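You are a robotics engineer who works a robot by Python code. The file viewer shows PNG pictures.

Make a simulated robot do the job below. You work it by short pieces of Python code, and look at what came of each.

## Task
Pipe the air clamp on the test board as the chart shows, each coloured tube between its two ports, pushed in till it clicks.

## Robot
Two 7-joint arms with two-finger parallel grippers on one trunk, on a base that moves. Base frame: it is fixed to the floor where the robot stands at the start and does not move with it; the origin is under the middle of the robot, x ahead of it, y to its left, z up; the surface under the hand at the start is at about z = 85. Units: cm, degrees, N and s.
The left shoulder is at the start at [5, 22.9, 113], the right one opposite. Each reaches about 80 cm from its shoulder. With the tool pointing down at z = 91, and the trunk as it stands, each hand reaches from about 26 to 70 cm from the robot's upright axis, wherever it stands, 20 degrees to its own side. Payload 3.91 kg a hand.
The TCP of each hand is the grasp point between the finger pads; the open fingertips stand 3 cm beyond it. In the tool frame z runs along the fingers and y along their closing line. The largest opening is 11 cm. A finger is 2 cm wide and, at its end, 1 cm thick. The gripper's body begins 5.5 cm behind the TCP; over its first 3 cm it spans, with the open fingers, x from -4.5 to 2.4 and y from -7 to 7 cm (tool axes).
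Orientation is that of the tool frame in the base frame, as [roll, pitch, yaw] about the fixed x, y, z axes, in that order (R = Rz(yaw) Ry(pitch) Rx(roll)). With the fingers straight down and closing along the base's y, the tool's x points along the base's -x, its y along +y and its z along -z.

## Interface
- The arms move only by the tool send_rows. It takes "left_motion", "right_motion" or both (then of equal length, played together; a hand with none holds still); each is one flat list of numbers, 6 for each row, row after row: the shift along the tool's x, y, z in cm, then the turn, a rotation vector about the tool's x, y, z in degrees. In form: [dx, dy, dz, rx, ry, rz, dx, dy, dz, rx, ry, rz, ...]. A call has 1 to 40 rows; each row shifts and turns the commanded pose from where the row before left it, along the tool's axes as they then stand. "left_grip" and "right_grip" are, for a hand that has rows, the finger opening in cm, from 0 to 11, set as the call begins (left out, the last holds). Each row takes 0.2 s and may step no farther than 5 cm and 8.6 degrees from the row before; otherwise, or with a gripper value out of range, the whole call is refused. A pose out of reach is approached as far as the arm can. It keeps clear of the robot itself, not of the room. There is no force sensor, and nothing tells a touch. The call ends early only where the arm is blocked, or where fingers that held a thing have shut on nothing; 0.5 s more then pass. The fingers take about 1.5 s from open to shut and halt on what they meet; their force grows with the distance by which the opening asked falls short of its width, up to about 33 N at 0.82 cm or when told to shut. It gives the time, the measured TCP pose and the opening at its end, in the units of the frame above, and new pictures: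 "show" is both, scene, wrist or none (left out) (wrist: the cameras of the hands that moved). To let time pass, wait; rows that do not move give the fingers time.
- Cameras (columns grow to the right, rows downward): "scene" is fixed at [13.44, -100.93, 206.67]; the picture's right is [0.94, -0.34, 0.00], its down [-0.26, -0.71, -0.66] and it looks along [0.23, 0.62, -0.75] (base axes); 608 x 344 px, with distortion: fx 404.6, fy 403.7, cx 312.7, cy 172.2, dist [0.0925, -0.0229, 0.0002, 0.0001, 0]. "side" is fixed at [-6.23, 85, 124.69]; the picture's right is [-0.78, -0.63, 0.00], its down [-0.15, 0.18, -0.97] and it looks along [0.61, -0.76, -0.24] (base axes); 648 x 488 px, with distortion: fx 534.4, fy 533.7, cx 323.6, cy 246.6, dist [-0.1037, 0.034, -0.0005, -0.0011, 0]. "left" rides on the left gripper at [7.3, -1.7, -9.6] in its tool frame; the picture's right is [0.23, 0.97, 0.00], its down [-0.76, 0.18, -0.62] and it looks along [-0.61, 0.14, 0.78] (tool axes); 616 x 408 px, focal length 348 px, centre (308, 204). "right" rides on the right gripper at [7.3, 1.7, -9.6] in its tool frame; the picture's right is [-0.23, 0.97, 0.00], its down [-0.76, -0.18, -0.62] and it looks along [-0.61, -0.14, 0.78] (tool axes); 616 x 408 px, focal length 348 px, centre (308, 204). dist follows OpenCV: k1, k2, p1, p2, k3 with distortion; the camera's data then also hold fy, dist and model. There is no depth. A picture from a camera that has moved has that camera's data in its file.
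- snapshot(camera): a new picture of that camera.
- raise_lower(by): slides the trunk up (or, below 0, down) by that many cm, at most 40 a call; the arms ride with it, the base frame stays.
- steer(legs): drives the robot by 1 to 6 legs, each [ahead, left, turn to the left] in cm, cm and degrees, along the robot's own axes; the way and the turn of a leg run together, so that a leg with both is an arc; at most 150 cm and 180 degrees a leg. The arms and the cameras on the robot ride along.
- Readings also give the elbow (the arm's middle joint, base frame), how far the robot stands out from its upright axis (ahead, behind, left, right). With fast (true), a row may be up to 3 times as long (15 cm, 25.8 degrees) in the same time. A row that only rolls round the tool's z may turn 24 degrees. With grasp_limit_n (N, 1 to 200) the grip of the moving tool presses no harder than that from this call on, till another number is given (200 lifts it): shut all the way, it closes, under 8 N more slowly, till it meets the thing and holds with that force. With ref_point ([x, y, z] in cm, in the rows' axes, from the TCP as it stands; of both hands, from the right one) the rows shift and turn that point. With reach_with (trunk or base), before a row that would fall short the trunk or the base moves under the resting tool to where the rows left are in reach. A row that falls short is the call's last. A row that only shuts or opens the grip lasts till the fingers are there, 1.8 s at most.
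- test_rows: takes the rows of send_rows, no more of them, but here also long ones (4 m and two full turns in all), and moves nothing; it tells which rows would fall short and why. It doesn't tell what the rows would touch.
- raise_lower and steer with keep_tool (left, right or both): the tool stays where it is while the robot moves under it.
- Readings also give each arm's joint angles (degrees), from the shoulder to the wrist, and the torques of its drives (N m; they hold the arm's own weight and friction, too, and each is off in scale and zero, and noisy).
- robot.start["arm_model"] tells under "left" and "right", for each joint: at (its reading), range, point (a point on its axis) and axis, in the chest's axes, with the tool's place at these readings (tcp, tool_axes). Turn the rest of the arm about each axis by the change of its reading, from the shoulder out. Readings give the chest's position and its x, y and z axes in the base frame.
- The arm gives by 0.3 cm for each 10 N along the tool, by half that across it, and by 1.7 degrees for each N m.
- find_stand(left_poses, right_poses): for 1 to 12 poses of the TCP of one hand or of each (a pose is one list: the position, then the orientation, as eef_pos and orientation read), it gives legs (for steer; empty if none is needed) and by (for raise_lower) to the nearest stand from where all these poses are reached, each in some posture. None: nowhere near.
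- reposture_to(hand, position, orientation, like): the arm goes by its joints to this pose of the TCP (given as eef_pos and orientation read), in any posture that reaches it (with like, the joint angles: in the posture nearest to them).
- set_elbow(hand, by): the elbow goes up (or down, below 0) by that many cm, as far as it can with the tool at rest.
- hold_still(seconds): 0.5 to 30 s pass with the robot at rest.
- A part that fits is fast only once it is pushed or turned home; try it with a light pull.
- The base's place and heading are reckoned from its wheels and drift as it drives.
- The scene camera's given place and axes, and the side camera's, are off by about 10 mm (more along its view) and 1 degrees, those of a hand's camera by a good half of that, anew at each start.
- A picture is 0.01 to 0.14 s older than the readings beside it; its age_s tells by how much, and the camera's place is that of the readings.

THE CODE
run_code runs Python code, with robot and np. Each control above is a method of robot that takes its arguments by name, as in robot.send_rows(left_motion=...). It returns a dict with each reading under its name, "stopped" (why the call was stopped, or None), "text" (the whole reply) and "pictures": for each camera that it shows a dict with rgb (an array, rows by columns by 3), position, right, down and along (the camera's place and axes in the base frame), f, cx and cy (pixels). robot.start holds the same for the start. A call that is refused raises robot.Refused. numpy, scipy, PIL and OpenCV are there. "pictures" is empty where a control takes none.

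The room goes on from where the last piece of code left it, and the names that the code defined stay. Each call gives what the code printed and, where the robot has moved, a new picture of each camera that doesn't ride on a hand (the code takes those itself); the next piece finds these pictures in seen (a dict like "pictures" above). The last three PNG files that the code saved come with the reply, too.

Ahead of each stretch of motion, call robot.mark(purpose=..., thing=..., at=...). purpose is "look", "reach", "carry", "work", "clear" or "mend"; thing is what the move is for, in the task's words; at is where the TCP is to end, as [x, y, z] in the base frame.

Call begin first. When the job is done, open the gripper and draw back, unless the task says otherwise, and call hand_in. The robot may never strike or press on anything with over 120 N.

Request:
begin()

```text
The code runs in /workdir/runs/start0.
t: 0.0
left_eef_pos: [46.0, 11.5, 128.75]
left_orientation: [-179.9, 0.1, -180.0]
left_gripper_width: 10.98
left_joint angles: [134.3, 16.9, -98.2, 59.4, -54.5, 115.2, -132.4]
left_joint torques: [12.96, 0.28, 3.56, -2.81, -0.06, -0.08, -0.05]
left_elbow: [27.0, 29.98, 133.69]
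right_eef_pos: [36.11, -20.75, 117.03]
right_orientation: [180.0, 0.0, 179.8]
right_gripper_width: 10.97
right_joint angles: [114.2, 49.2, -74.6, 108.9, -61.7, 115.2, -111.5]
right_joint torques: [9.67, -1.91, 4.94, -2.42, 0.02, -0.02, -0.03]
right_elbow: [24.66, -45.39, 122.34]
trunk travel left (down, up): [-35.0, 15.3]
robot x, y, heading: [-0.15, 0.19, 0.1]
stands out: [50.8, 29.5, 36.8, 51.8]
chest position: [0.1, 0.01, 112.92]
chest axes: [[1.0, 0.0, 0.0], [0.0, 1.0, 0.0], [0.0, 0.0, 1.0]]
at 0 s; pictures: scene, side
```

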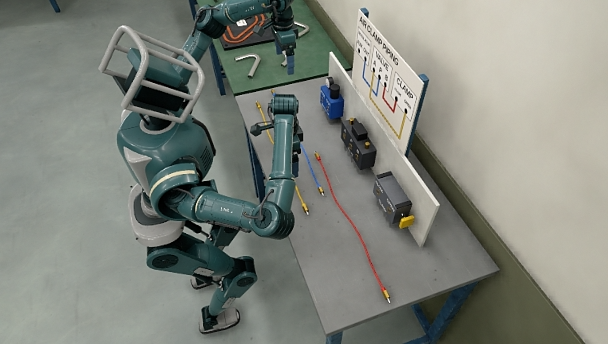

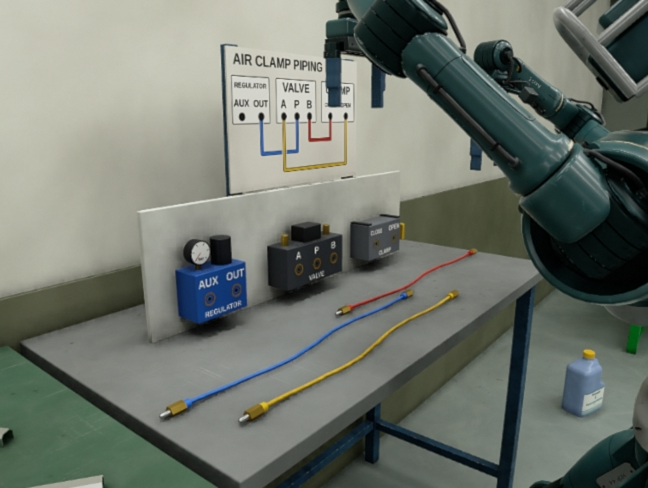

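```python
from PIL import Image
import cv2
print(robot.start.keys())
print(robot.start['arm_model'])
P={}
for c in ['scene','side','left','right']:
    r=robot.snapshot(camera=c)
    p=r['pictures'][c]; P[c]=p
    print(c,{k:v for k,v in p.items() if k!='rgb'},p['rgb'].shape)
def save(p,name,s=2,box=None):
    a=p['rgb'] if isinstance(p,dict) else p
    im=Image.fromarray(a)
    if box: im=im.crop(box)
    im=im.resize((int(im.width*s),int(im.height*s)),Image.BICUBIC); im.save(name)
save(P['left'],'l.png');save(P['right'],'r.png');save(P['side'],'s.png',2.5)
```

```text
dict_keys(['stopped', 'text', 't', 'left_eef_pos', 'left_orientation', 'left_gripper_width', 'left_joint angles', 'left_joint torques', 'left_elbow', 'right_eef_pos', 'right_orientation', 'right_gripper_width', 'right_joint angles', 'right_joint torques', 'right_elbow', 'trunk travel left (down, up)', 'robot x, y, heading', 'stands out', 'chest position', 'chest axes', 'pictures', 'arm_model'])
{'left': {'at': [134.33, 16.94, -98.19, 59.42, -54.53, 115.16, -132.41], 'range': [[-66.0, 170.0], [-23.0, 147.0], [-147.0, 147.0], [2.0, 144.0], [-164.0, 164.0], [-115.0, 115.0], [-172.0, 172.0]], 'point': [[5.0, 16.46, 0.0], [5.0, 22.9, 0.0], [11.36, 25.61, 6.22], [26.82, 30.04, 20.92], [33.56, 25.1, 26.06], [46.03, 11.49, 34.75], [46.04, 11.49, 29.25]], 'axis': [[0.0, -1.0, 0.0], [-0.6988, 0.0, 0.7153], [-0.6843, -0.2913, -0.6685], [0.662, 0.1362, -0.737], [-0.6114, 0.667, -0.4258], [0.7372, 0.6756, -0.0002], [-0.0004, 0.0007, 1.0]], 'slides': [False, False, False, False, False, False, False], 'tcp': [46.04, 11.48, 15.75], 'tool_axes': [[-1.0, -0.0017, -0.0004], [-0.0017, 1.0, -0.0007], [0.0004, -0.0007, -1.0]]}, 'right': {'at': [114.24, 49.16, -74.6, 108.88, -61.68, 115.16, -111.49], 'range': [[-66.0, 170.0],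 [-23.0, 147.0], [-147.0, 147.0], [2.0, 144.0], [-164.0, 164.0], [-115.0, 115.0], [-172.0, 172.0]], 'point': [[5.0, -16.46, 0.0], [5.0, -22.9, 0.0], [10.55, -29.94, 2.5], [24.6, -45.09, 9.41], [29.28, -38.04, 14.35], [36.08, -20.87, 23.03], [36.08, -20.87, 17.53]], 'axis': [[0.0, -1.0, 0.0], [0.4106, 0.0, -0.9118], [0.5963, -0.7565, 0.2685], [-0.5791, -0.1737, 0.7966], [0.333, 0.8414, 0.4256], [-0.9298, 0.368, 0.0], [0.0002, 0.0004, -1.0]], 'slides': [False, False, False, False, False, False, False], 'tcp': [36.08, -20.86, 4.03], 'tool_axes': [[-1.0, 0.0019, -0.0002], [0.0019, 1.0, 0.0004], [0.0002, 0.0004, -1.0]]}}
scene {'position': array([  13.44, -100.93,  206.67]), 'right': array([ 0.9388, -0.3445,  0.    ]), 'down': array([-0.2596, -0.7073, -0.6575]), 'along': array([ 0.2265,  0.6173, -0.7534]), 'f': 404.6, 'cx': 312.7, 'cy': 172.2, 'fy': 403.7, 'dist': array([ 0.0925, -0.0229,  0.0002,  0.0001,  0.    ]), 'model': 'radial', 'age_s': 0.055} (344, 608, 3)
side {'position': array([ -6.23,  85.  , 124.69]), 'right': array([-0.7773, -0.6292,  0.    ]), 'down': array([-0.1487,  0.1837, -0.9717]), 'along': array([ 0.6114, -0.7552, -0.2363]), 'f': 534.4, 'cx': 323.6, 'cy': 246.6, 'fy': 533.7, 'dist': array([-0.1037,  0.034 , -0.0005, -0.0011,  0.    ]), 'model': 'radial', 'age_s': 0.02} (488, 648, 3)
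left {'position': array([ 38.79,   9.8 , 138.49]), 'right': array([-0.2296,  0.9733, -0.0013]), 'down': array([0.7606, 0.1803, 0.6238]), 'along': array([ 0.6073,  0.1423, -0.7816]), 'f': 347.7, 'cx': 308.0, 'cy': 204.0, 'age_s': 0.045} (408, 616, 3)
right {'position': array([ 28.84, -18.91, 126.48]), 'right': array([2.306e-01, 9.730e-01, 6.000e-04]), 'down': array([ 0.7611, -0.1809,  0.6228]), 'along': array([ 0.6062, -0.1431, -0.7824]), 'f': 347.7, 'cx': 308.0, 'cy': 204.0, 'age_s': 0.028} (408, 616, 3)
at 0 s; pictures: l.png, r.png, s.png
```

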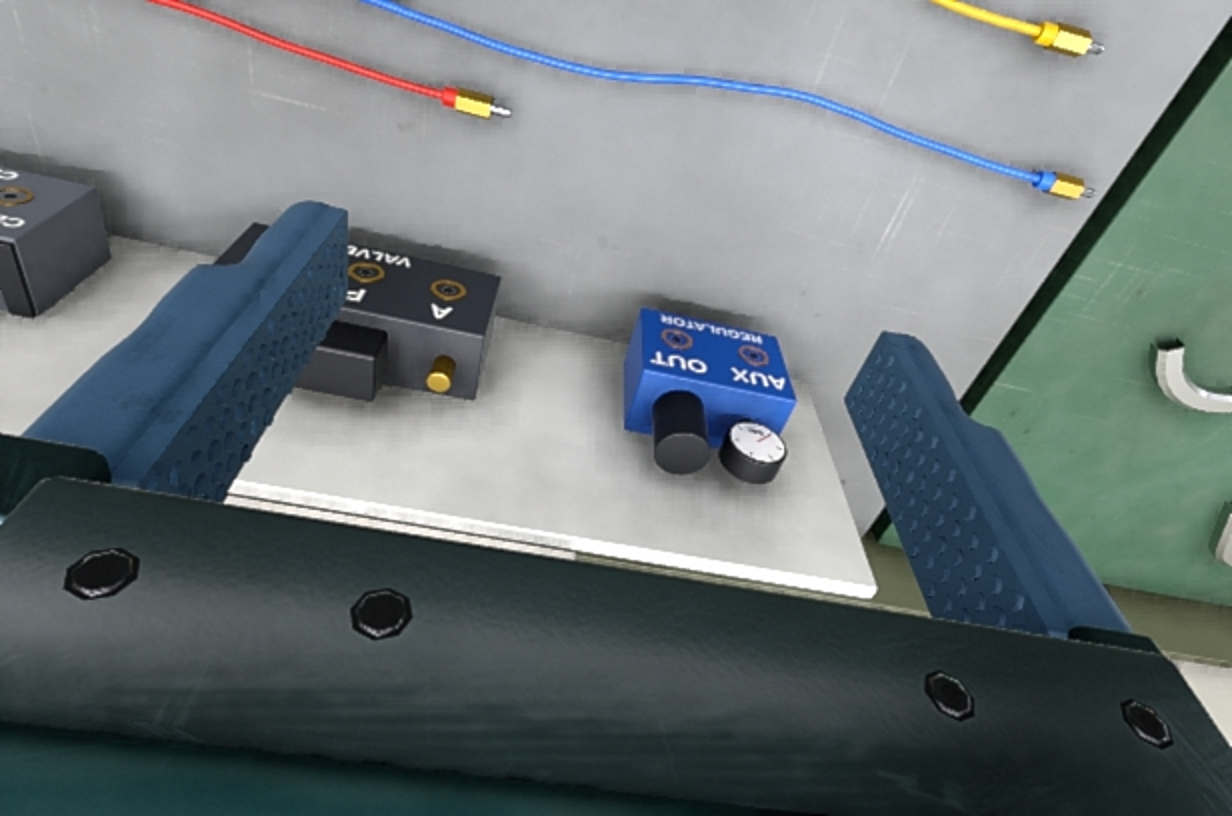

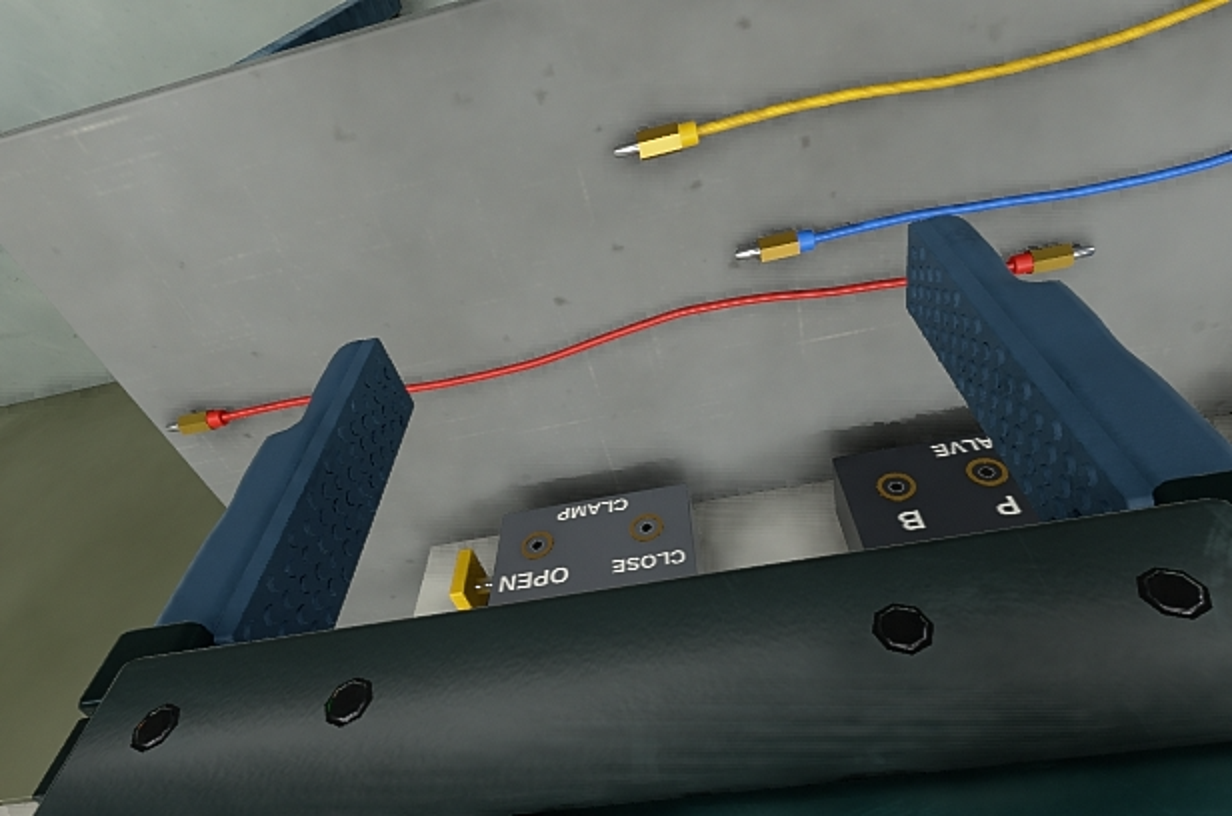

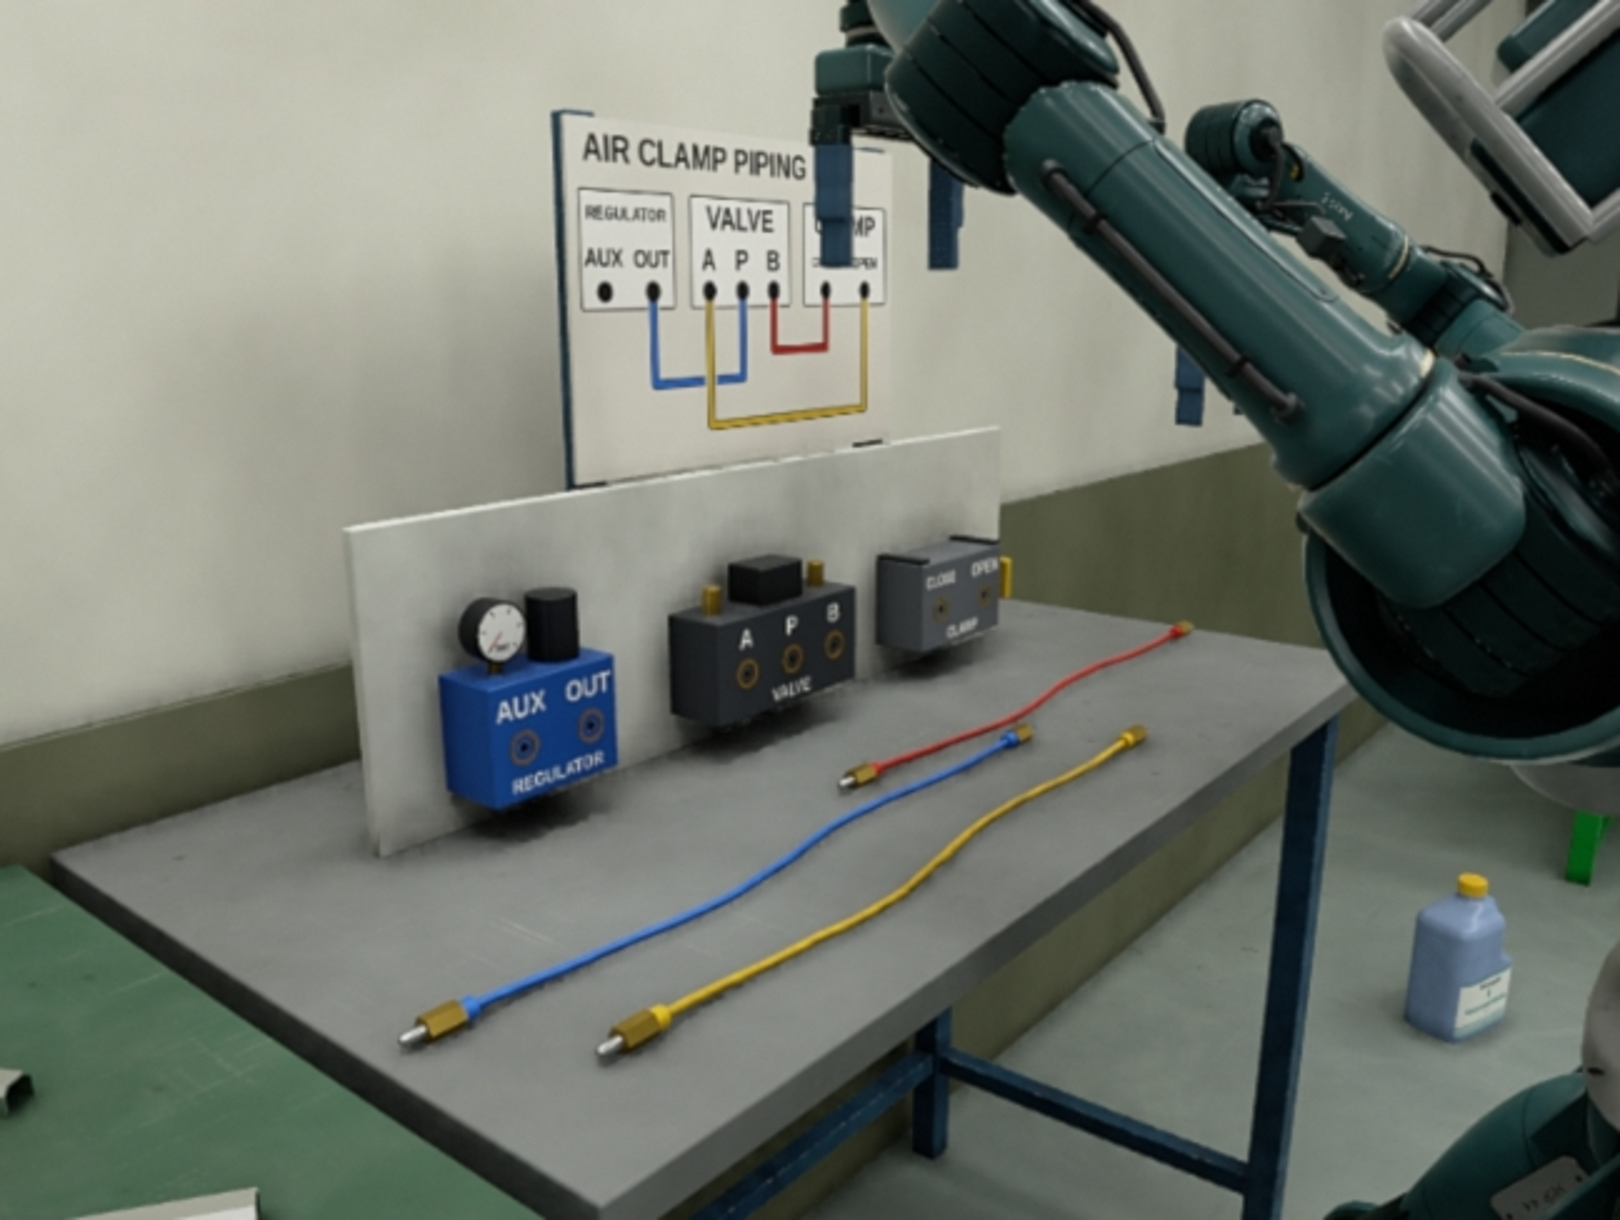

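```python
save(P['side'],'a.png',8,(220,40,365,200));save(P['scene'],'b.png',4,(230,0,520,344));save(P['side'],'c.png',5,(130,180,420,350))
```

```text
at 0 s; pictures: a.png, b.png, c.png
```

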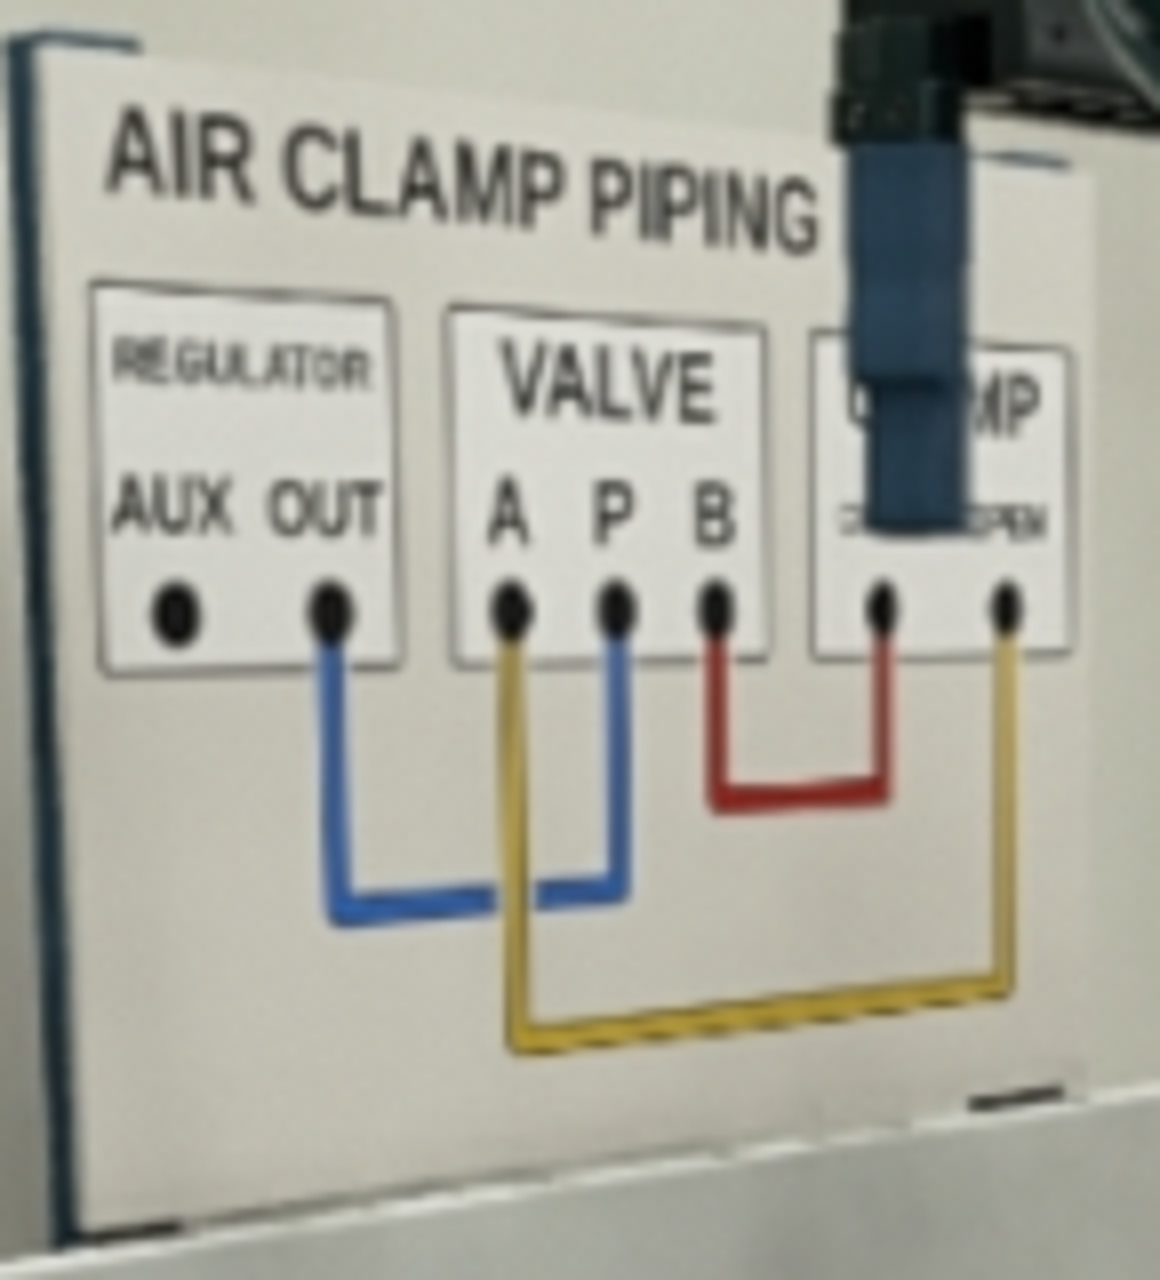

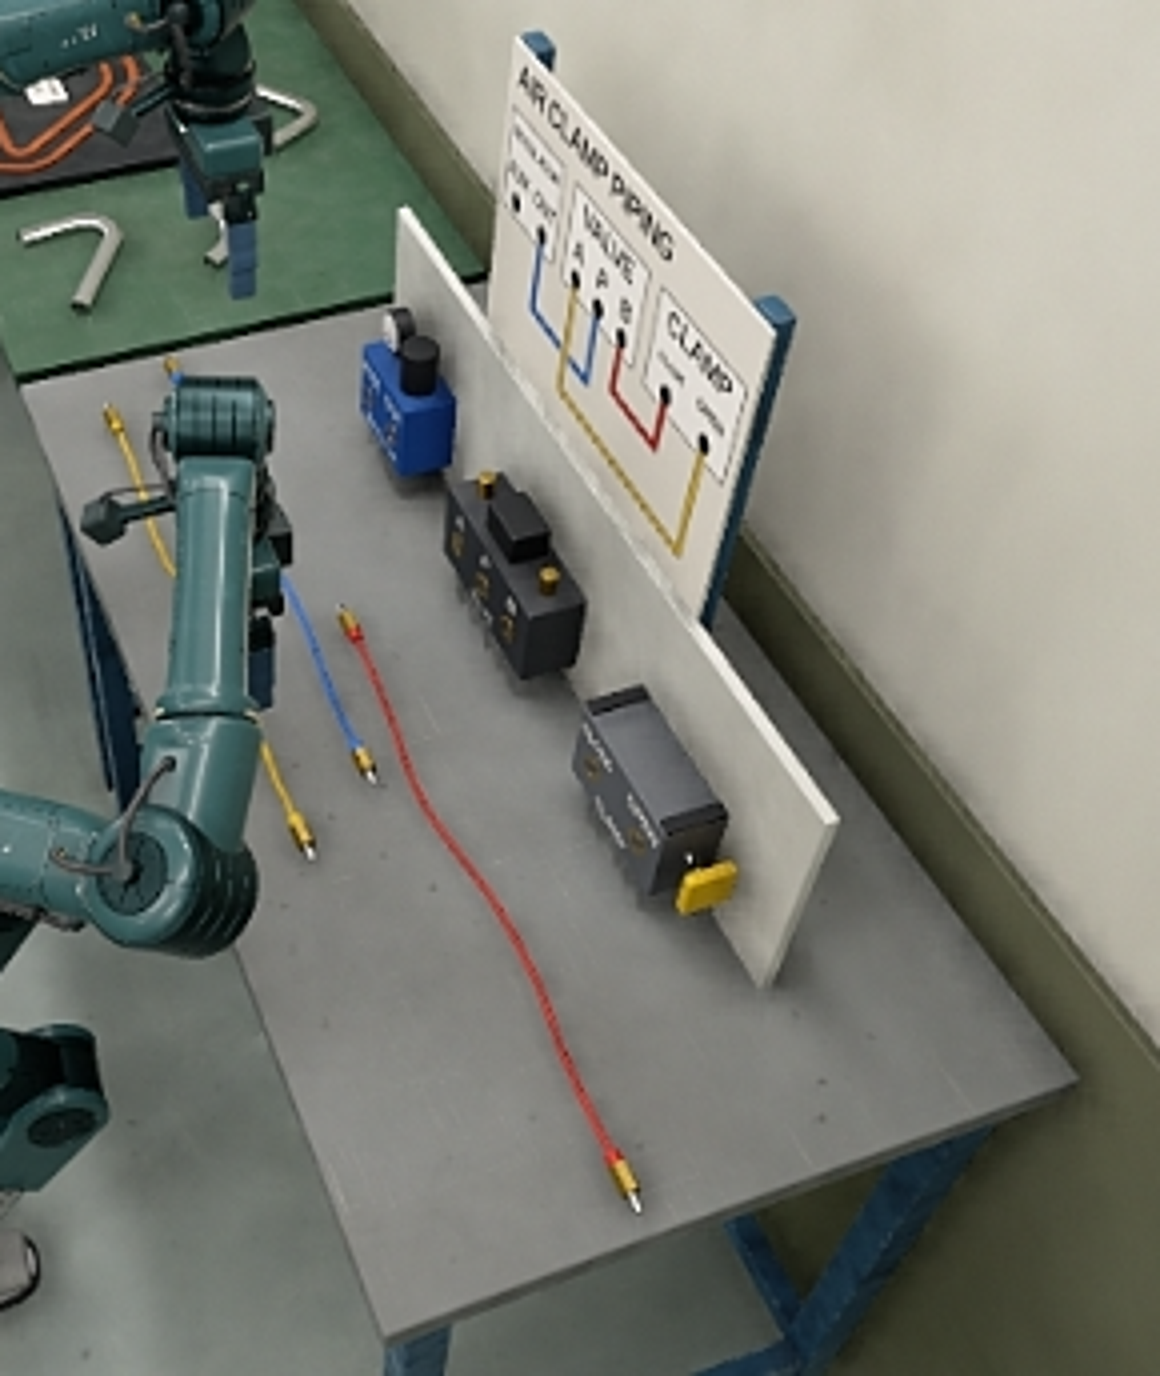

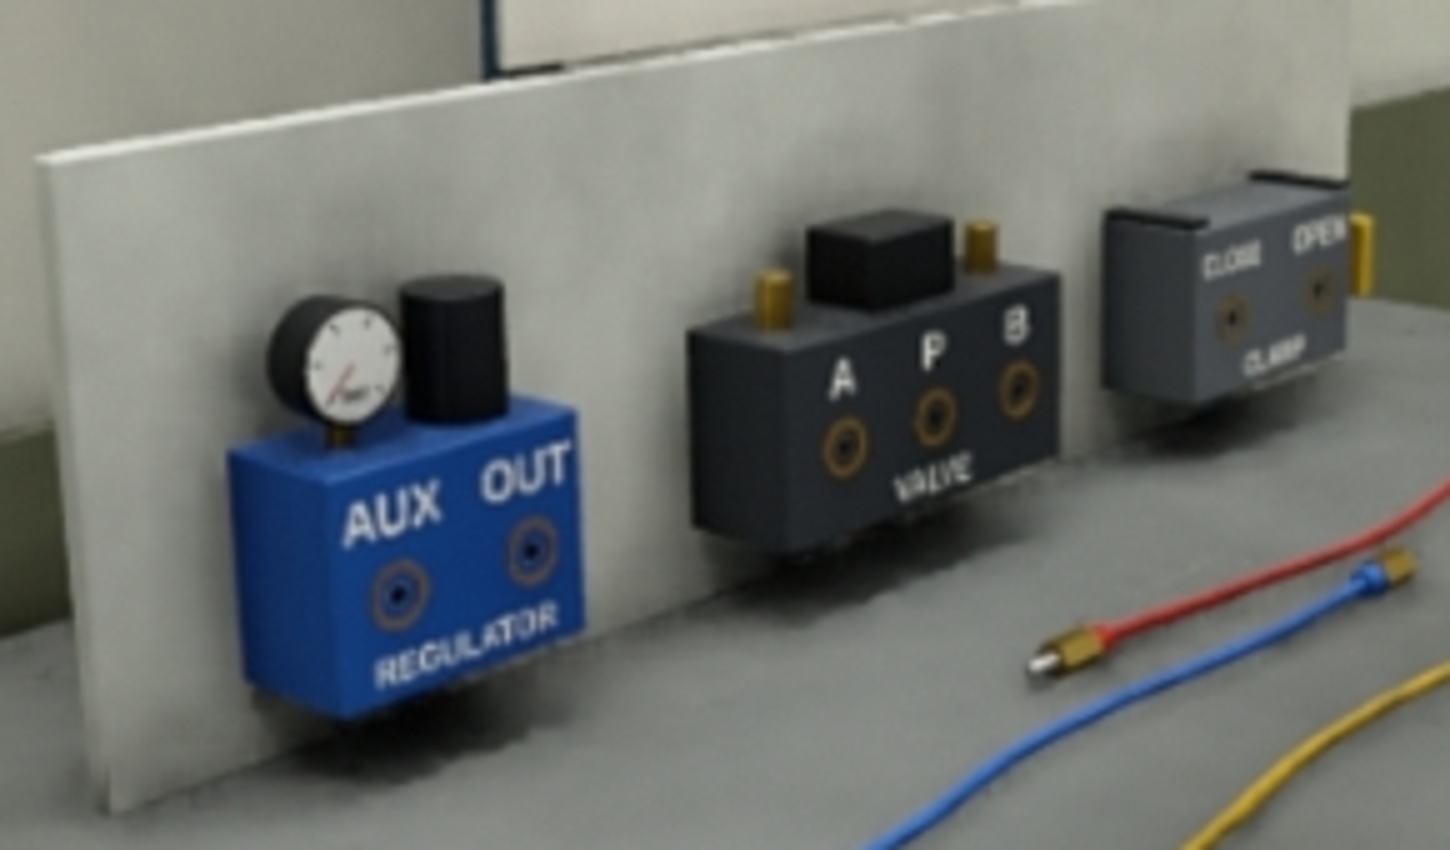

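```python
from PIL import ImageDraw
from scipy.spatial.transform import Rotation as Rot
from scipy.optimize import least_squares
np.set_printoptions(precision=2,suppress=True,linewidth=150)
def camR(p): return np.array([p['right'],p['down'],p['along']]).T
def K(p): return np.array([[p['f'],0,p['cx']],[0,p.get('fy',p['f']),p['cy']],[0,0,1.]])
def D(p): return np.array(p.get('dist',np.zeros(5)),float)
def ray(p,uv):
    n=cv2.undistortPoints(np.array([[uv]],float),K(p),D(p))[0,0]
    d=camR(p)@np.array([n[0],n[1],1]); return np.array(p['position'],float),d/np.linalg.norm(d)
def proj(p,X):
    X=np.atleast_2d(np.array(X,float)); c=(X-p['position'])@camR(p)
    return cv2.projectPoints(c,np.zeros(3),np.zeros(3),K(p),D(p))[0][:,0].squeeze()
def onplane(p,uv,val,ax=2):
    o,d=ray(p,uv); return o+d*(val-o[ax])/d[ax]
def tri(obs):
    A=np.zeros((3,3));b=np.zeros(3)
    for p,uv in obs:
        o,d=ray(p,uv);M=np.eye(3)-np.outer(d,d);A+=M;b+=M@o
    X=np.linalg.solve(A,b); return X,[np.round(proj(p,X)-uv,1) for p,uv in obs]
def crop(p,c,h=20,s=10,marks=()):
    # pixel centres at integer coords
    a=p['rgb']; x0,y0=int(round(c[0]))-h,int(round(c[1]))-h
    im=Image.fromarray(a).crop((x0,y0,x0+2*h,y0+2*h)).resize((2*h*s,2*h*s),Image.BICUBIC)
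    d=ImageDraw.Draw(im); st=5 if h<=16 else 10 if h<=50 else 20
    for x in range(x0,x0+2*h):
        if x%st==0:
            X=(x-x0+.5)*s; d.line([X,0,X,8],fill=(0,255,0)); d.text((X+2,8),str(x),fill=(0,255,0))
            for y in range(y0,y0+2*h):
                if y%st==0:
                    Y=(y-y0+.5)*s; d.ellipse([X-1,Y-1,X+1,Y+1],fill=(0,255,0))
    for y in range(y0,y0+2*h):
        if y%st==0:
            Y=(y-y0+.5)*s; d.line([0,Y,8,Y],fill=(0,255,0)); d.text((10,Y-4),str(y),fill=(0,255,0))
    for m in marks:
        X=(m[0]-x0+.5)*s;Y=(m[1]-y0+.5)*s; d.line([X-4,Y,X+4,Y],fill=(255,0,255)); d.line([X,Y-4,X,Y+4],fill=(255,0,255))
    return im
def sheet(ims,name,cols=3):
    w=max(i.width for i in ims);h=max(i.height for i in ims);rows=(len(ims)+cols-1)//cols
    S=Image.new('RGB',(w*cols,h*rows))
    for k,i in enumerate(ims): S.paste(i,((k%cols)*w,(k//cols)*h))
    S.save(name)
P0=dict(P)
L,Rr,S,C=P['left'],P['right'],P['side'],P['scene']
sheet([crop(L,c,20,10) for c in [(376,178),(338,170),(224,145),(183,136),(10,98),(238,52),(532,93),(535,20)]],'a.png',4)
sheet([crop(Rr,c,24,8) for c in [(493,235),(448,243),(323,263),(268,272),(525,129),(388,123),(328,70),(98,211)]],'b.png',4)
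sheet([crop(S,c,16,10) for c in [(210,299),(236,290),(299,269),(317,263),(334,257),(376,243),(394,238),(343,311),(175,409),(253,413),(407,294),(452,295),(472,251)]],'c.png',5)
```

```text
at 0 s; pictures: a.png, b.png, c.png
```

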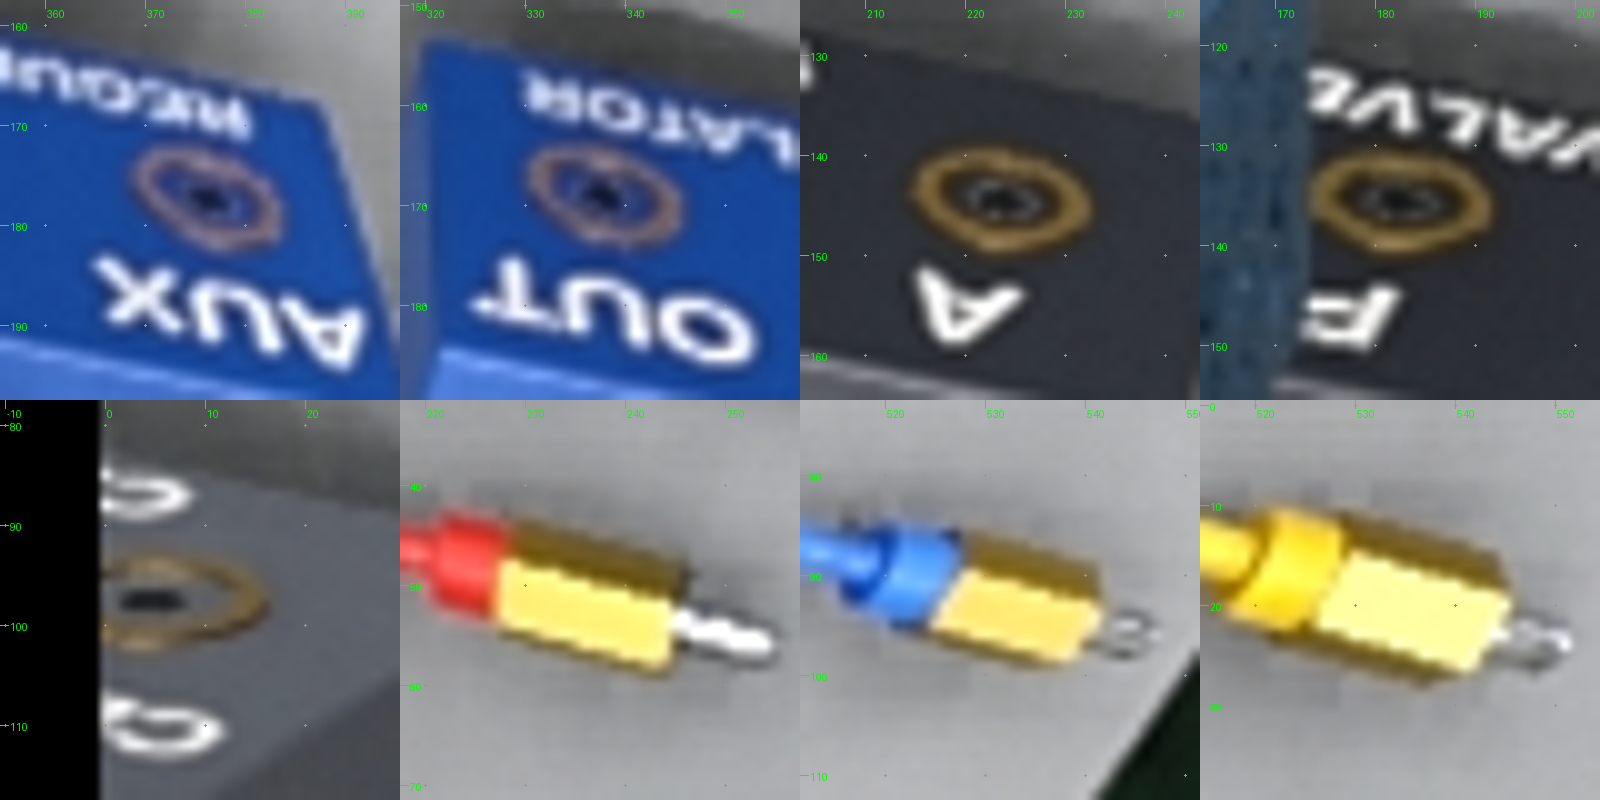

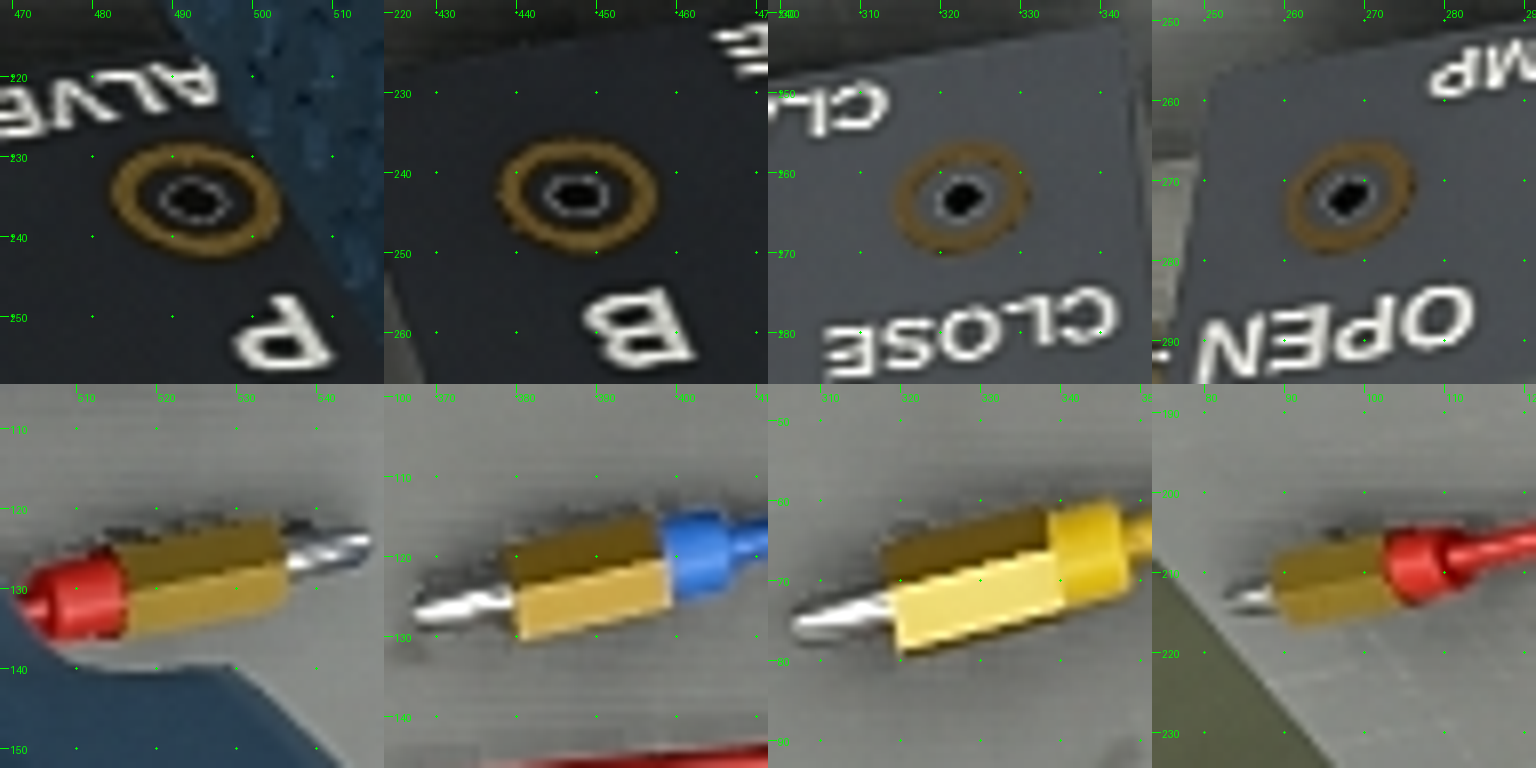

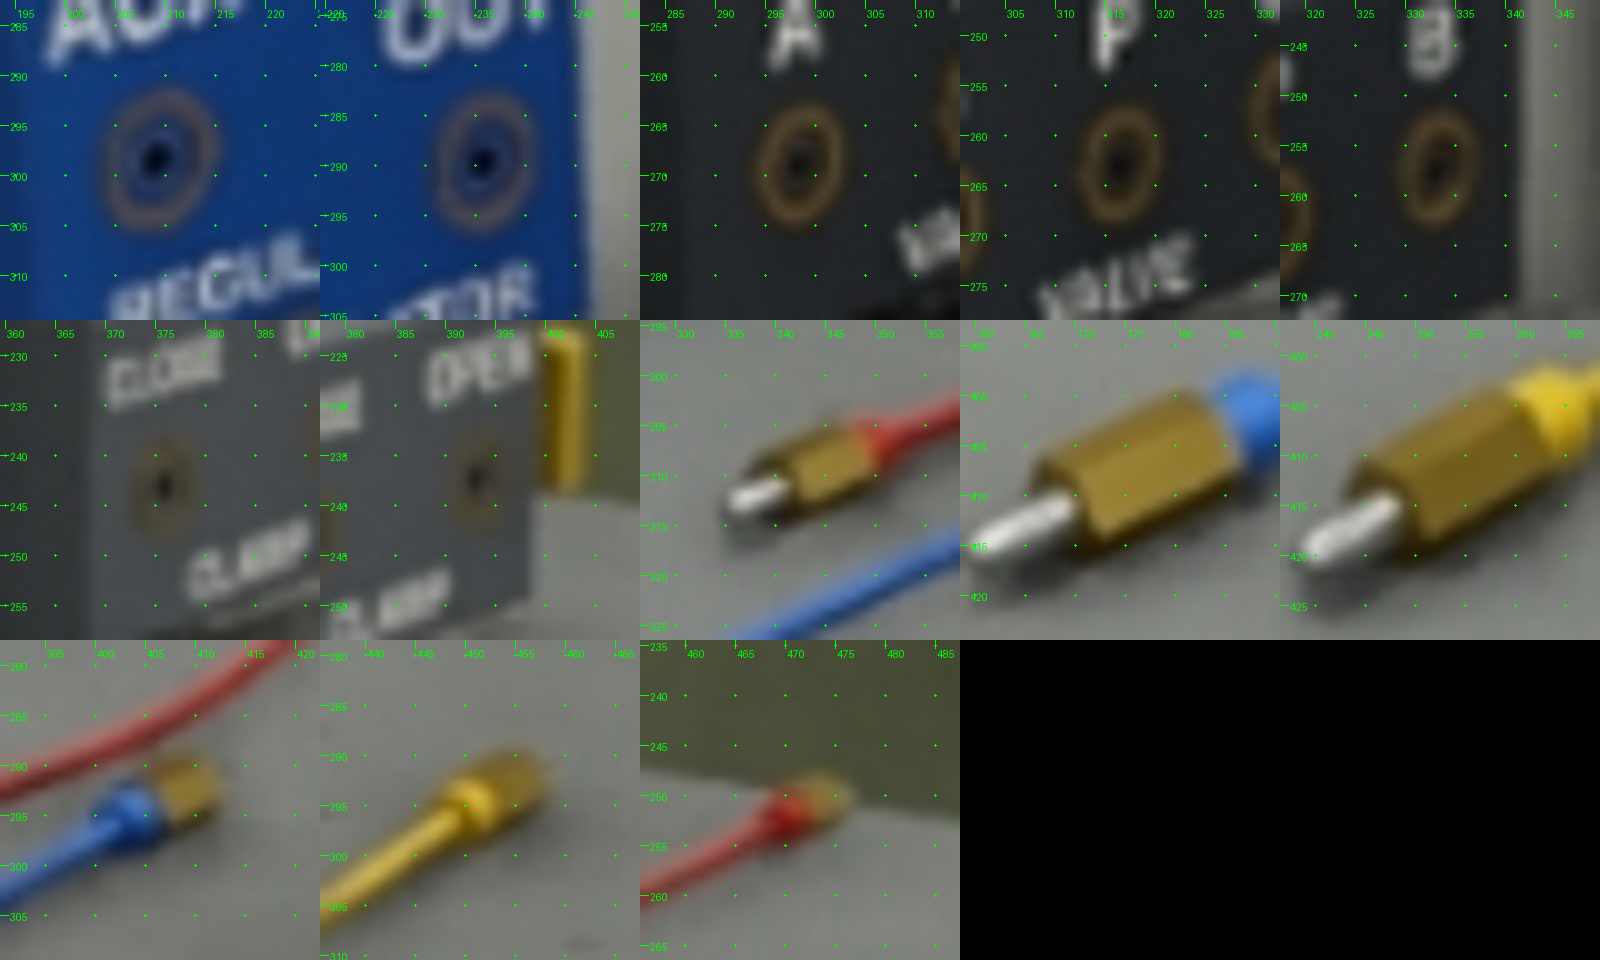

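```python
sheet([crop(C,c,10,16) for c in [(386,296),(317,155),(321,191),(305,209),(258,104),(273,92),(378,191),(390,209),(357,157),(350,146),(344,135)]],'a.png',4)
obs0={
'AUX':{'left':(376.1,177.3),'side':(209.1,298.5)},
'OUT':{'left':(337.7,169.1),'side':(235.7,289.7)},
'A':{'left':(223.5,144.5),'side':(298.4,268.9)},
'P':{'left':(182.4,135.5),'side':(316.3,262.8),'right':(492.8,235.5)},
'B':{'side':(333.2,257.3),'right':(447.6,242.8)},
'CLOSE':{'left':(4.7,97.6),'side':(375.9,243.1),'right':(322.7,263.3)},
'OPEN':{'side':(393.1,237.3),'right':(267.9,272.1)},
'rL_tip':{'left':(255,56),'side':(335.7,312.8),'right':(546.5,124)},
'rL':{'left':(236.5,51.2),'side':(344.8,308.6),'right':(525.7,128.5)},
'bL':{'left':(533.5,92.3),'side':(176,407)},
'bL_tip':{'left':(547.3,96.2),'side':(160,415)},
'yL':{'left':(536,19.3),'side':(254.7,411.7)},
'yL_tip':{'left':(551.5,24.3),'side':(239,420)},
'bR':{'right':(389,122.5),'side':(408.3,292.7)},
'yR':{'right':(329,70),'side':(454,292.7)},
'rR':{'right':(96,211),'side':(473,250.5)},
}
for k,v in obs0.items():
    print(k,*tri([(P0[c],uv) for c,uv in v.items()]))
for k in ['P','CLOSE','rL','rL_tip']:
    print(k,*tri([(P0[c],obs0[k][c]) for c in ['left','right']]))
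```

```text
AUX [66.63 27.45 92.94] [array([0.4, 1.1]), array([0.8, 0.6])]
OUT [66.55 21.1  93.01] [array([0.5, 1.3]), array([0.9, 0.6])]
A [66.24  3.56 93.22] [array([0.8, 1.8]), array([1.2, 0.5])]
P [66.03 -2.32 93.14] [array([1.1, 1. ]), array([1.7, 1.4]), array([0.8, 2.6])]
B [66.01 -8.11 93.2 ] [array([1.1, 1.3]), array([1.4, 2.7])]
CLOSE [ 65.6  -25.36  93.52] [array([1.4, 1.6]), array([1.6, 0.9]), array([0.8, 1.8])]
OPEN [ 65.69 -33.41  93.56] [array([1., 1.]), array([1. , 2.4])]
rL_tip [54.58  5.69 86.6 ] [array([-0.,  0.]), array([1.1, 1.1]), array([1.3, 2.2])]
rL [54.41  3.07 86.85] [array([-0.1, -0.4]), array([0.6, 0.7]), array([0.9, 1.7])]
bL [50.05 47.58 86.49] [array([-0.1, -0.5]), array([-0.6, -0.3])]
bL_tip [50.13 50.12 86.38] [array([-0.1, -0.5]), array([-0.5, -0.3])]
yL [41.07 41.57 86.54] [array([-0.2, -1.8]), array([-1.6, -0.6])]
yL_tip [41.21 44.15 86.4 ] [array([-0.1, -1. ]), array([-1. , -0.4])]
bR [ 49.41 -13.52  87.03] [array([0.4, 0.7]), array([0.3, 0.2])]
yR [ 41.38 -19.48  87.19] [array([-0. , -0.1]), array([-0.1, -0. ])]
rR [ 52.99 -56.06  87.81] [array([0.1, 0. ]), array([-0., -0.])]
P [65.84 -2.43 92.99] [array([ 0.6, -0.8]), array([-0.4,  1. ])]
CLOSE [ 65.37 -25.44  93.45] [array([ 0.5, -0.4]), array([-0.2,  0.5])]
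rL [54.47  3.1  86.49] [array([ 0.4, -0.7]), array([-0.4,  0.8])]
rL_tip [54.61  5.71 86.19] [array([ 0.4, -0.6]), array([-0.4,  0.8])]
at 0 s; pictures: a.png
```

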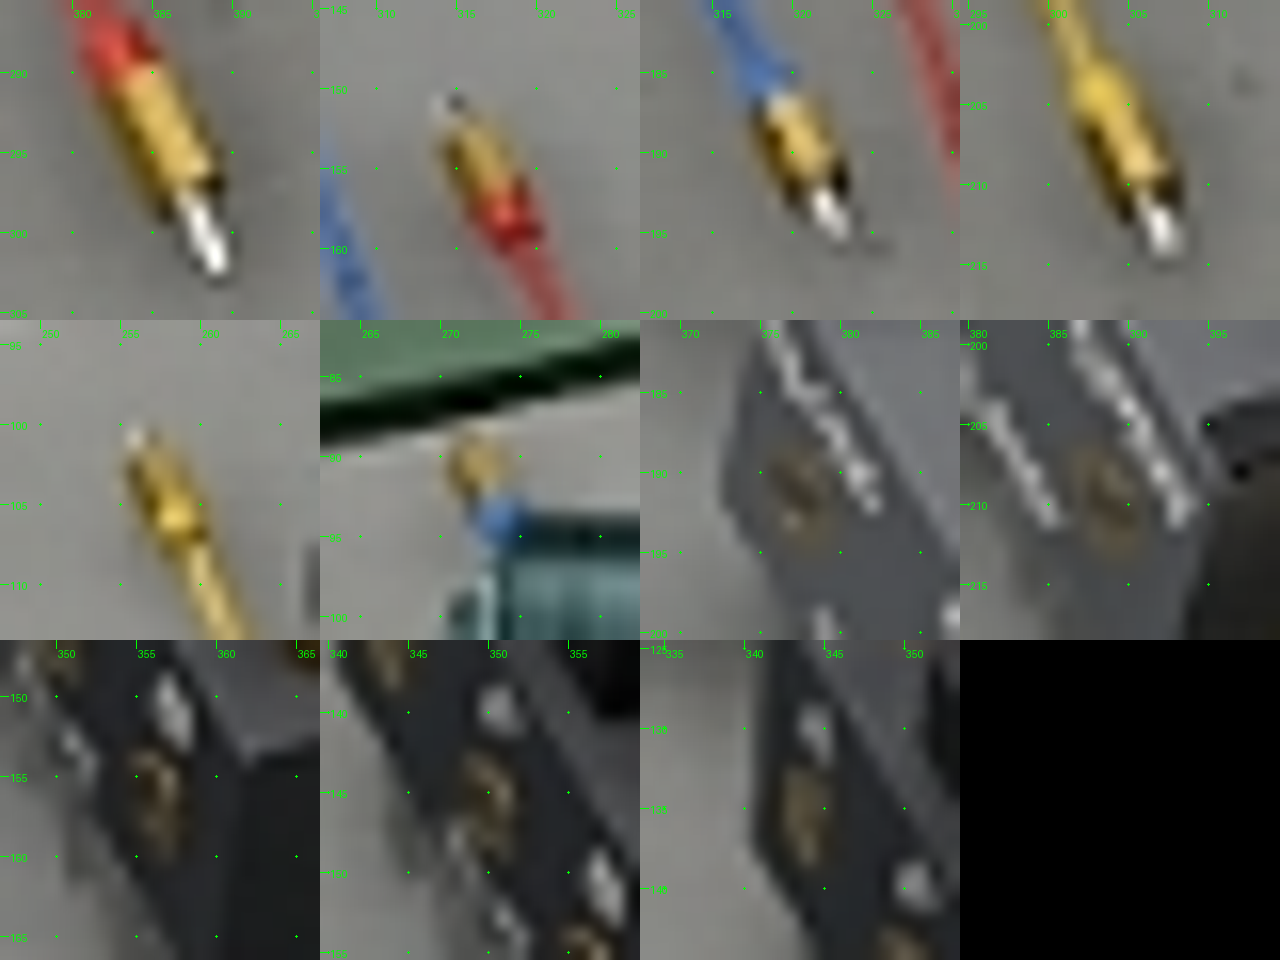

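```python
for k,uv in {'rR':(385.2,294),'rL':(316.3,154.6),'bR':(320.2,189.8),'yR':(305,208.5),'yL':(257.3,103.3),'bL':(272.2,90.7),'CLOSE':(377.5,191.2),'OPEN':(389,209.7),'B':(356.4,156.7),'P':(350,145.8),'A':(343.8,135.2)}.items(): obs0[k]['scene']=uv
SH={c+'0':(c,P0[c]) for c in P0}     # shots
OBS=[(c+'0',k,uv,0.35 if k.isupper() and c!='scene' else 0.8) for k,v in obs0.items() for c,uv in v.items()]
PORTS=['AUX','OUT','A','P','B','CLOSE','OPEN']
CAMS=['scene','side','left','right']
CAL={c:np.zeros(6) for c in CAMS}
def adj(p,d):
    R=camR(p); U,_,Vt=np.linalg.svd(R); R=U@Vt
    q=dict(p); q['position']=np.array(p['position'])+R@d[:3]; R2=R@Rot.from_rotvec(np.radians(d[3:])).as_matrix()
    q['right'],q['down'],q['along']=R2.T; return q
PT={}
def BA(extra=None,verbose=True):
    names=sorted({o[1] for o in OBS}); hs=[s for s in SH if SH[s][0] in('left','right') and any(o[0]==s for o in OBS)]
    for n in names:
        if n not in PT: PT[n]=tri([(SH[o[0]][1],o[2]) for o in OBS if o[1]==n])[0]
    x0=np.concatenate([CAL[c] for c in CAMS]+[PT[n] for n in names]+[np.zeros(6*len(hs))])
    def un(x):
        cal={c:x[6*i:6*i+6] for i,c in enumerate(CAMS)}; pt={n:x[24+3*i:27+3*i] for i,n in enumerate(names)}
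        o=24+3*len(names); nz={s:x[o+6*i:o+6*i+6] for i,s in enumerate(hs)}; return cal,pt,nz
    by={s:[o for o in OBS if o[0]==s] for s in SH}; by={s:v for s,v in by.items() if v}
    def res(x):
        cal,pt,nz=un(x); r=[]
        for s,v in by.items():
            c,p=SH[s]; q=adj(p,cal[c]+nz.get(s,0))
            uv=np.atleast_2d(proj(q,[pt[o[1]] for o in v])); r.append(((uv-[o[2] for o in v])/np.array([o[3] for o in v])[:,None]).ravel())
        for c in CAMS: r.append(cal[c]/(np.array([.7,.7,1.2,.7,.7,.7]) if c in('scene','side') else np.array([.35,.35,.5,.4,.4,.4])))
        for s in hs: r.append(nz[s]/np.array([.06]*3+[.1]*3))
        zs=np.array([pt[n][2] for n in names if n[0] in 'rby']); r.append((zs-zs.mean())/.08); r.append([(zs.mean()-85.8)/.5])
        Q=np.array([pt[n] for n in PORTS]); r.append((Q[:,2]-Q[:,2].mean())/ZS)
        a=np.polyfit(Q[:,1],Q[:,0],1); r.append((Q[:,0]-np.polyval(a,Q[:,1]))/ZS)
        if extra: r.append(extra(cal,pt))
        return np.concatenate(r)
    s=least_squares(res,x0,loss='soft_l1',f_scale=2); cal,pt,nz=un(s.x); CAL.update(cal); PT.update(pt)
    sd=un(np.sqrt(np.diag(np.linalg.inv(s.jac.T@s.jac))))
    global NZ; NZ=nz
    if verbose:
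        print('cost',s.cost,len(s.fun)-len(x0))
        for c in CAMS: print(c,cal[c],sd[0][c])
        for n in names: print(n,pt[n],sd[1][n])
        for sname,v in by.items():
            c,p=SH[sname]; q=adj(p,cal[c]+nz.get(sname,0))
            for o in v:
                e=proj(q,pt[o[1]])-o[2]
                if np.abs(e).max()>2.2*o[3]: print('  big',sname,o[1],e)
ZS=.1
BA()
Lc,Rc,Sc,Cc=[adj(P0[c],CAL[c]) for c in ['left','right','side','scene']]
print('knob top',*tri([(Lc,(340,226)),(Sc,(220.2,237)),(Cc,(335,87))]))
print('gauge face',*tri([(Lc,(378,221)),(Sc,(200.3,252.5))]))
print('reg top front right',*tri([(Lc,(321.5,184.5)),(Sc,(245,261.5))]))
print('silencer top',*tri([(Lc,(219,190.5)),(Sc,(284.2,234.5)),(Cc,(351,119))]))
print('board top left',*tri([(Lc,(437,293)),(Sc,(140,212)),(Cc,(329.3,52))]))
print('board bot left',onplane(Sc,(152,342),85), 'right',onplane(Cc,(420,247),85))
print('table corners',onplane(Cc,(326.5,334),85),onplane(Cc,(499,269),85),onplane(Sc,(241,483),85),onplane(Sc,(21,342),85))
z=PT['rL'][2]
for n,p,pts in [('yR',Rc,[(306.5,76),(318.3,72.7),(339.3,67.3),(348,65),(328,63),(330,77)]),('bR',Rc,[(367,127.5),(379.5,124.7),(398.5,120.5),(406.5,119),(388,116.5),(390,128.7)]),('rL',Lc,[(255.3,56),(245,53.7),(228,49),(220.5,47),(238,45.5),(235,57)])]:
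    X=np.array([onplane(p,u,z) for u in pts]); print(n,X[:4],np.linalg.norm(np.diff(X,axis=0),axis=1),np.degrees(np.arctan2(*(X[0]-X[3])[[1,0]])))
```

```text
cost 8.30454495093178 70
scene [ 0.15 -0.08  1.21 -0.77  0.47 -0.05] [0.63 0.63 1.03 0.24 0.25 0.35]
side [-0.49  0.47  0.14 -0.28  0.2   0.11] [0.52 0.48 0.74 0.23 0.25 0.28]
left [ 0.16  0.02  0.07  0.03  0.23 -0.64] [0.3  0.3  0.33 0.32 0.25 0.23]
right [-0.37  0.05 -0.36 -0.03 -0.19  0.17] [0.34 0.29 0.33 0.33 0.29 0.22]
A [66.65  3.61 92.24] [0.41 0.33 0.35]
AUX [66.63 27.86 92.25] [0.42 0.39 0.35]
B [66.65 -8.42 92.25] [0.42 0.33 0.35]
CLOSE [ 66.68 -26.24  92.25] [0.44 0.37 0.35]
OPEN [ 66.7  -34.68  92.23] [0.46 0.4  0.35]
OUT [66.64 21.46 92.24] [0.42 0.36 0.35]
P [66.65 -2.41 92.24] [0.41 0.33 0.35]
bL [49.79 48.04 85.88] [0.42 0.47 0.35]
bL_tip [49.83 50.56 85.84] [0.43 0.49 0.35]
bR [ 49.83 -13.84  85.83] [0.38 0.32 0.35]
rL [54.81  3.14 85.86] [0.39 0.32 0.35]
rL_tip [54.89  5.76 85.79] [0.39 0.32 0.35]
rR [ 53.98 -58.77  85.84] [0.47 0.54 0.35]
yL [40.88 41.97 85.86] [0.4  0.44 0.35]
yL_tip [40.97 44.56 85.82] [0.4  0.45 0.35]
yR [ 41.66 -19.94  85.84] [0.37 0.33 0.35]
knob top [ 69.77  22.01 102.03] [array([-0.6, -0.1]), array([-0.2,  0.1]), array([-0.1, -0.1])]
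gauge face [ 68.75  27.63 100.43] [array([-0.2, -0.6]), array([-0.4, -0.3])]
reg top front right [66.8  18.71 97.13] [array([-0.1, -0.2]), array([-0.1, -0.1])]
silencer top [69.6   4.64 99.47] [array([-0. , -0.6]), array([0.1, 0.2]), array([ 0.2, -0.3])]
board top left [ 72.84  36.51 108.55] [array([-0.2, -0. ]), array([-0.2, -0.1]), array([-0.1,  0. ])]
board bot left [72.68 36.47 85.  ] right [ 72.8  -47.71  85.  ]
table corners [ 32.72 -63.35  85.  ] [ 92.3  -63.05  85.  ] [32.35 52.32 85.  ] [90.9  52.13 85.  ]
yR [[ 41.73 -22.58  85.86]
 [ 41.68 -21.17  85.86]
 [ 41.65 -18.69  85.86]
 [ 41.63 -17.68  85.86]] [1.42 2.47 1.01 2.3  1.6 ] -88.91433392777715
bR [[ 49.88 -16.6   85.86]
 [ 49.87 -15.    85.86]
 [ 49.86 -12.6   85.86]
 [ 49.89 -11.61  85.86]] [1.6  2.4  1.   2.4  1.74] -90.08966308209929
rL [[54.87  5.83 85.86]
 [54.91  4.34 85.86]
 [54.86  1.9  85.86]
 [54.85  0.84 85.86]] [1.49 2.44 1.06 2.53 1.69] 89.81717617271
at 0 s; pictures: none, as the robot has not moved
```

```python
sheet([crop(L,(155,130),40,9),crop(L,(450,195),40,9),crop(Rr,(180,195),40,9),crop(Rr,(475,135),40,9)],'a.png',2)
save(P0['side'],'b.png',10,(310,0,410,120))
```

```text
at 0 s; pictures: a.png, b.png
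```

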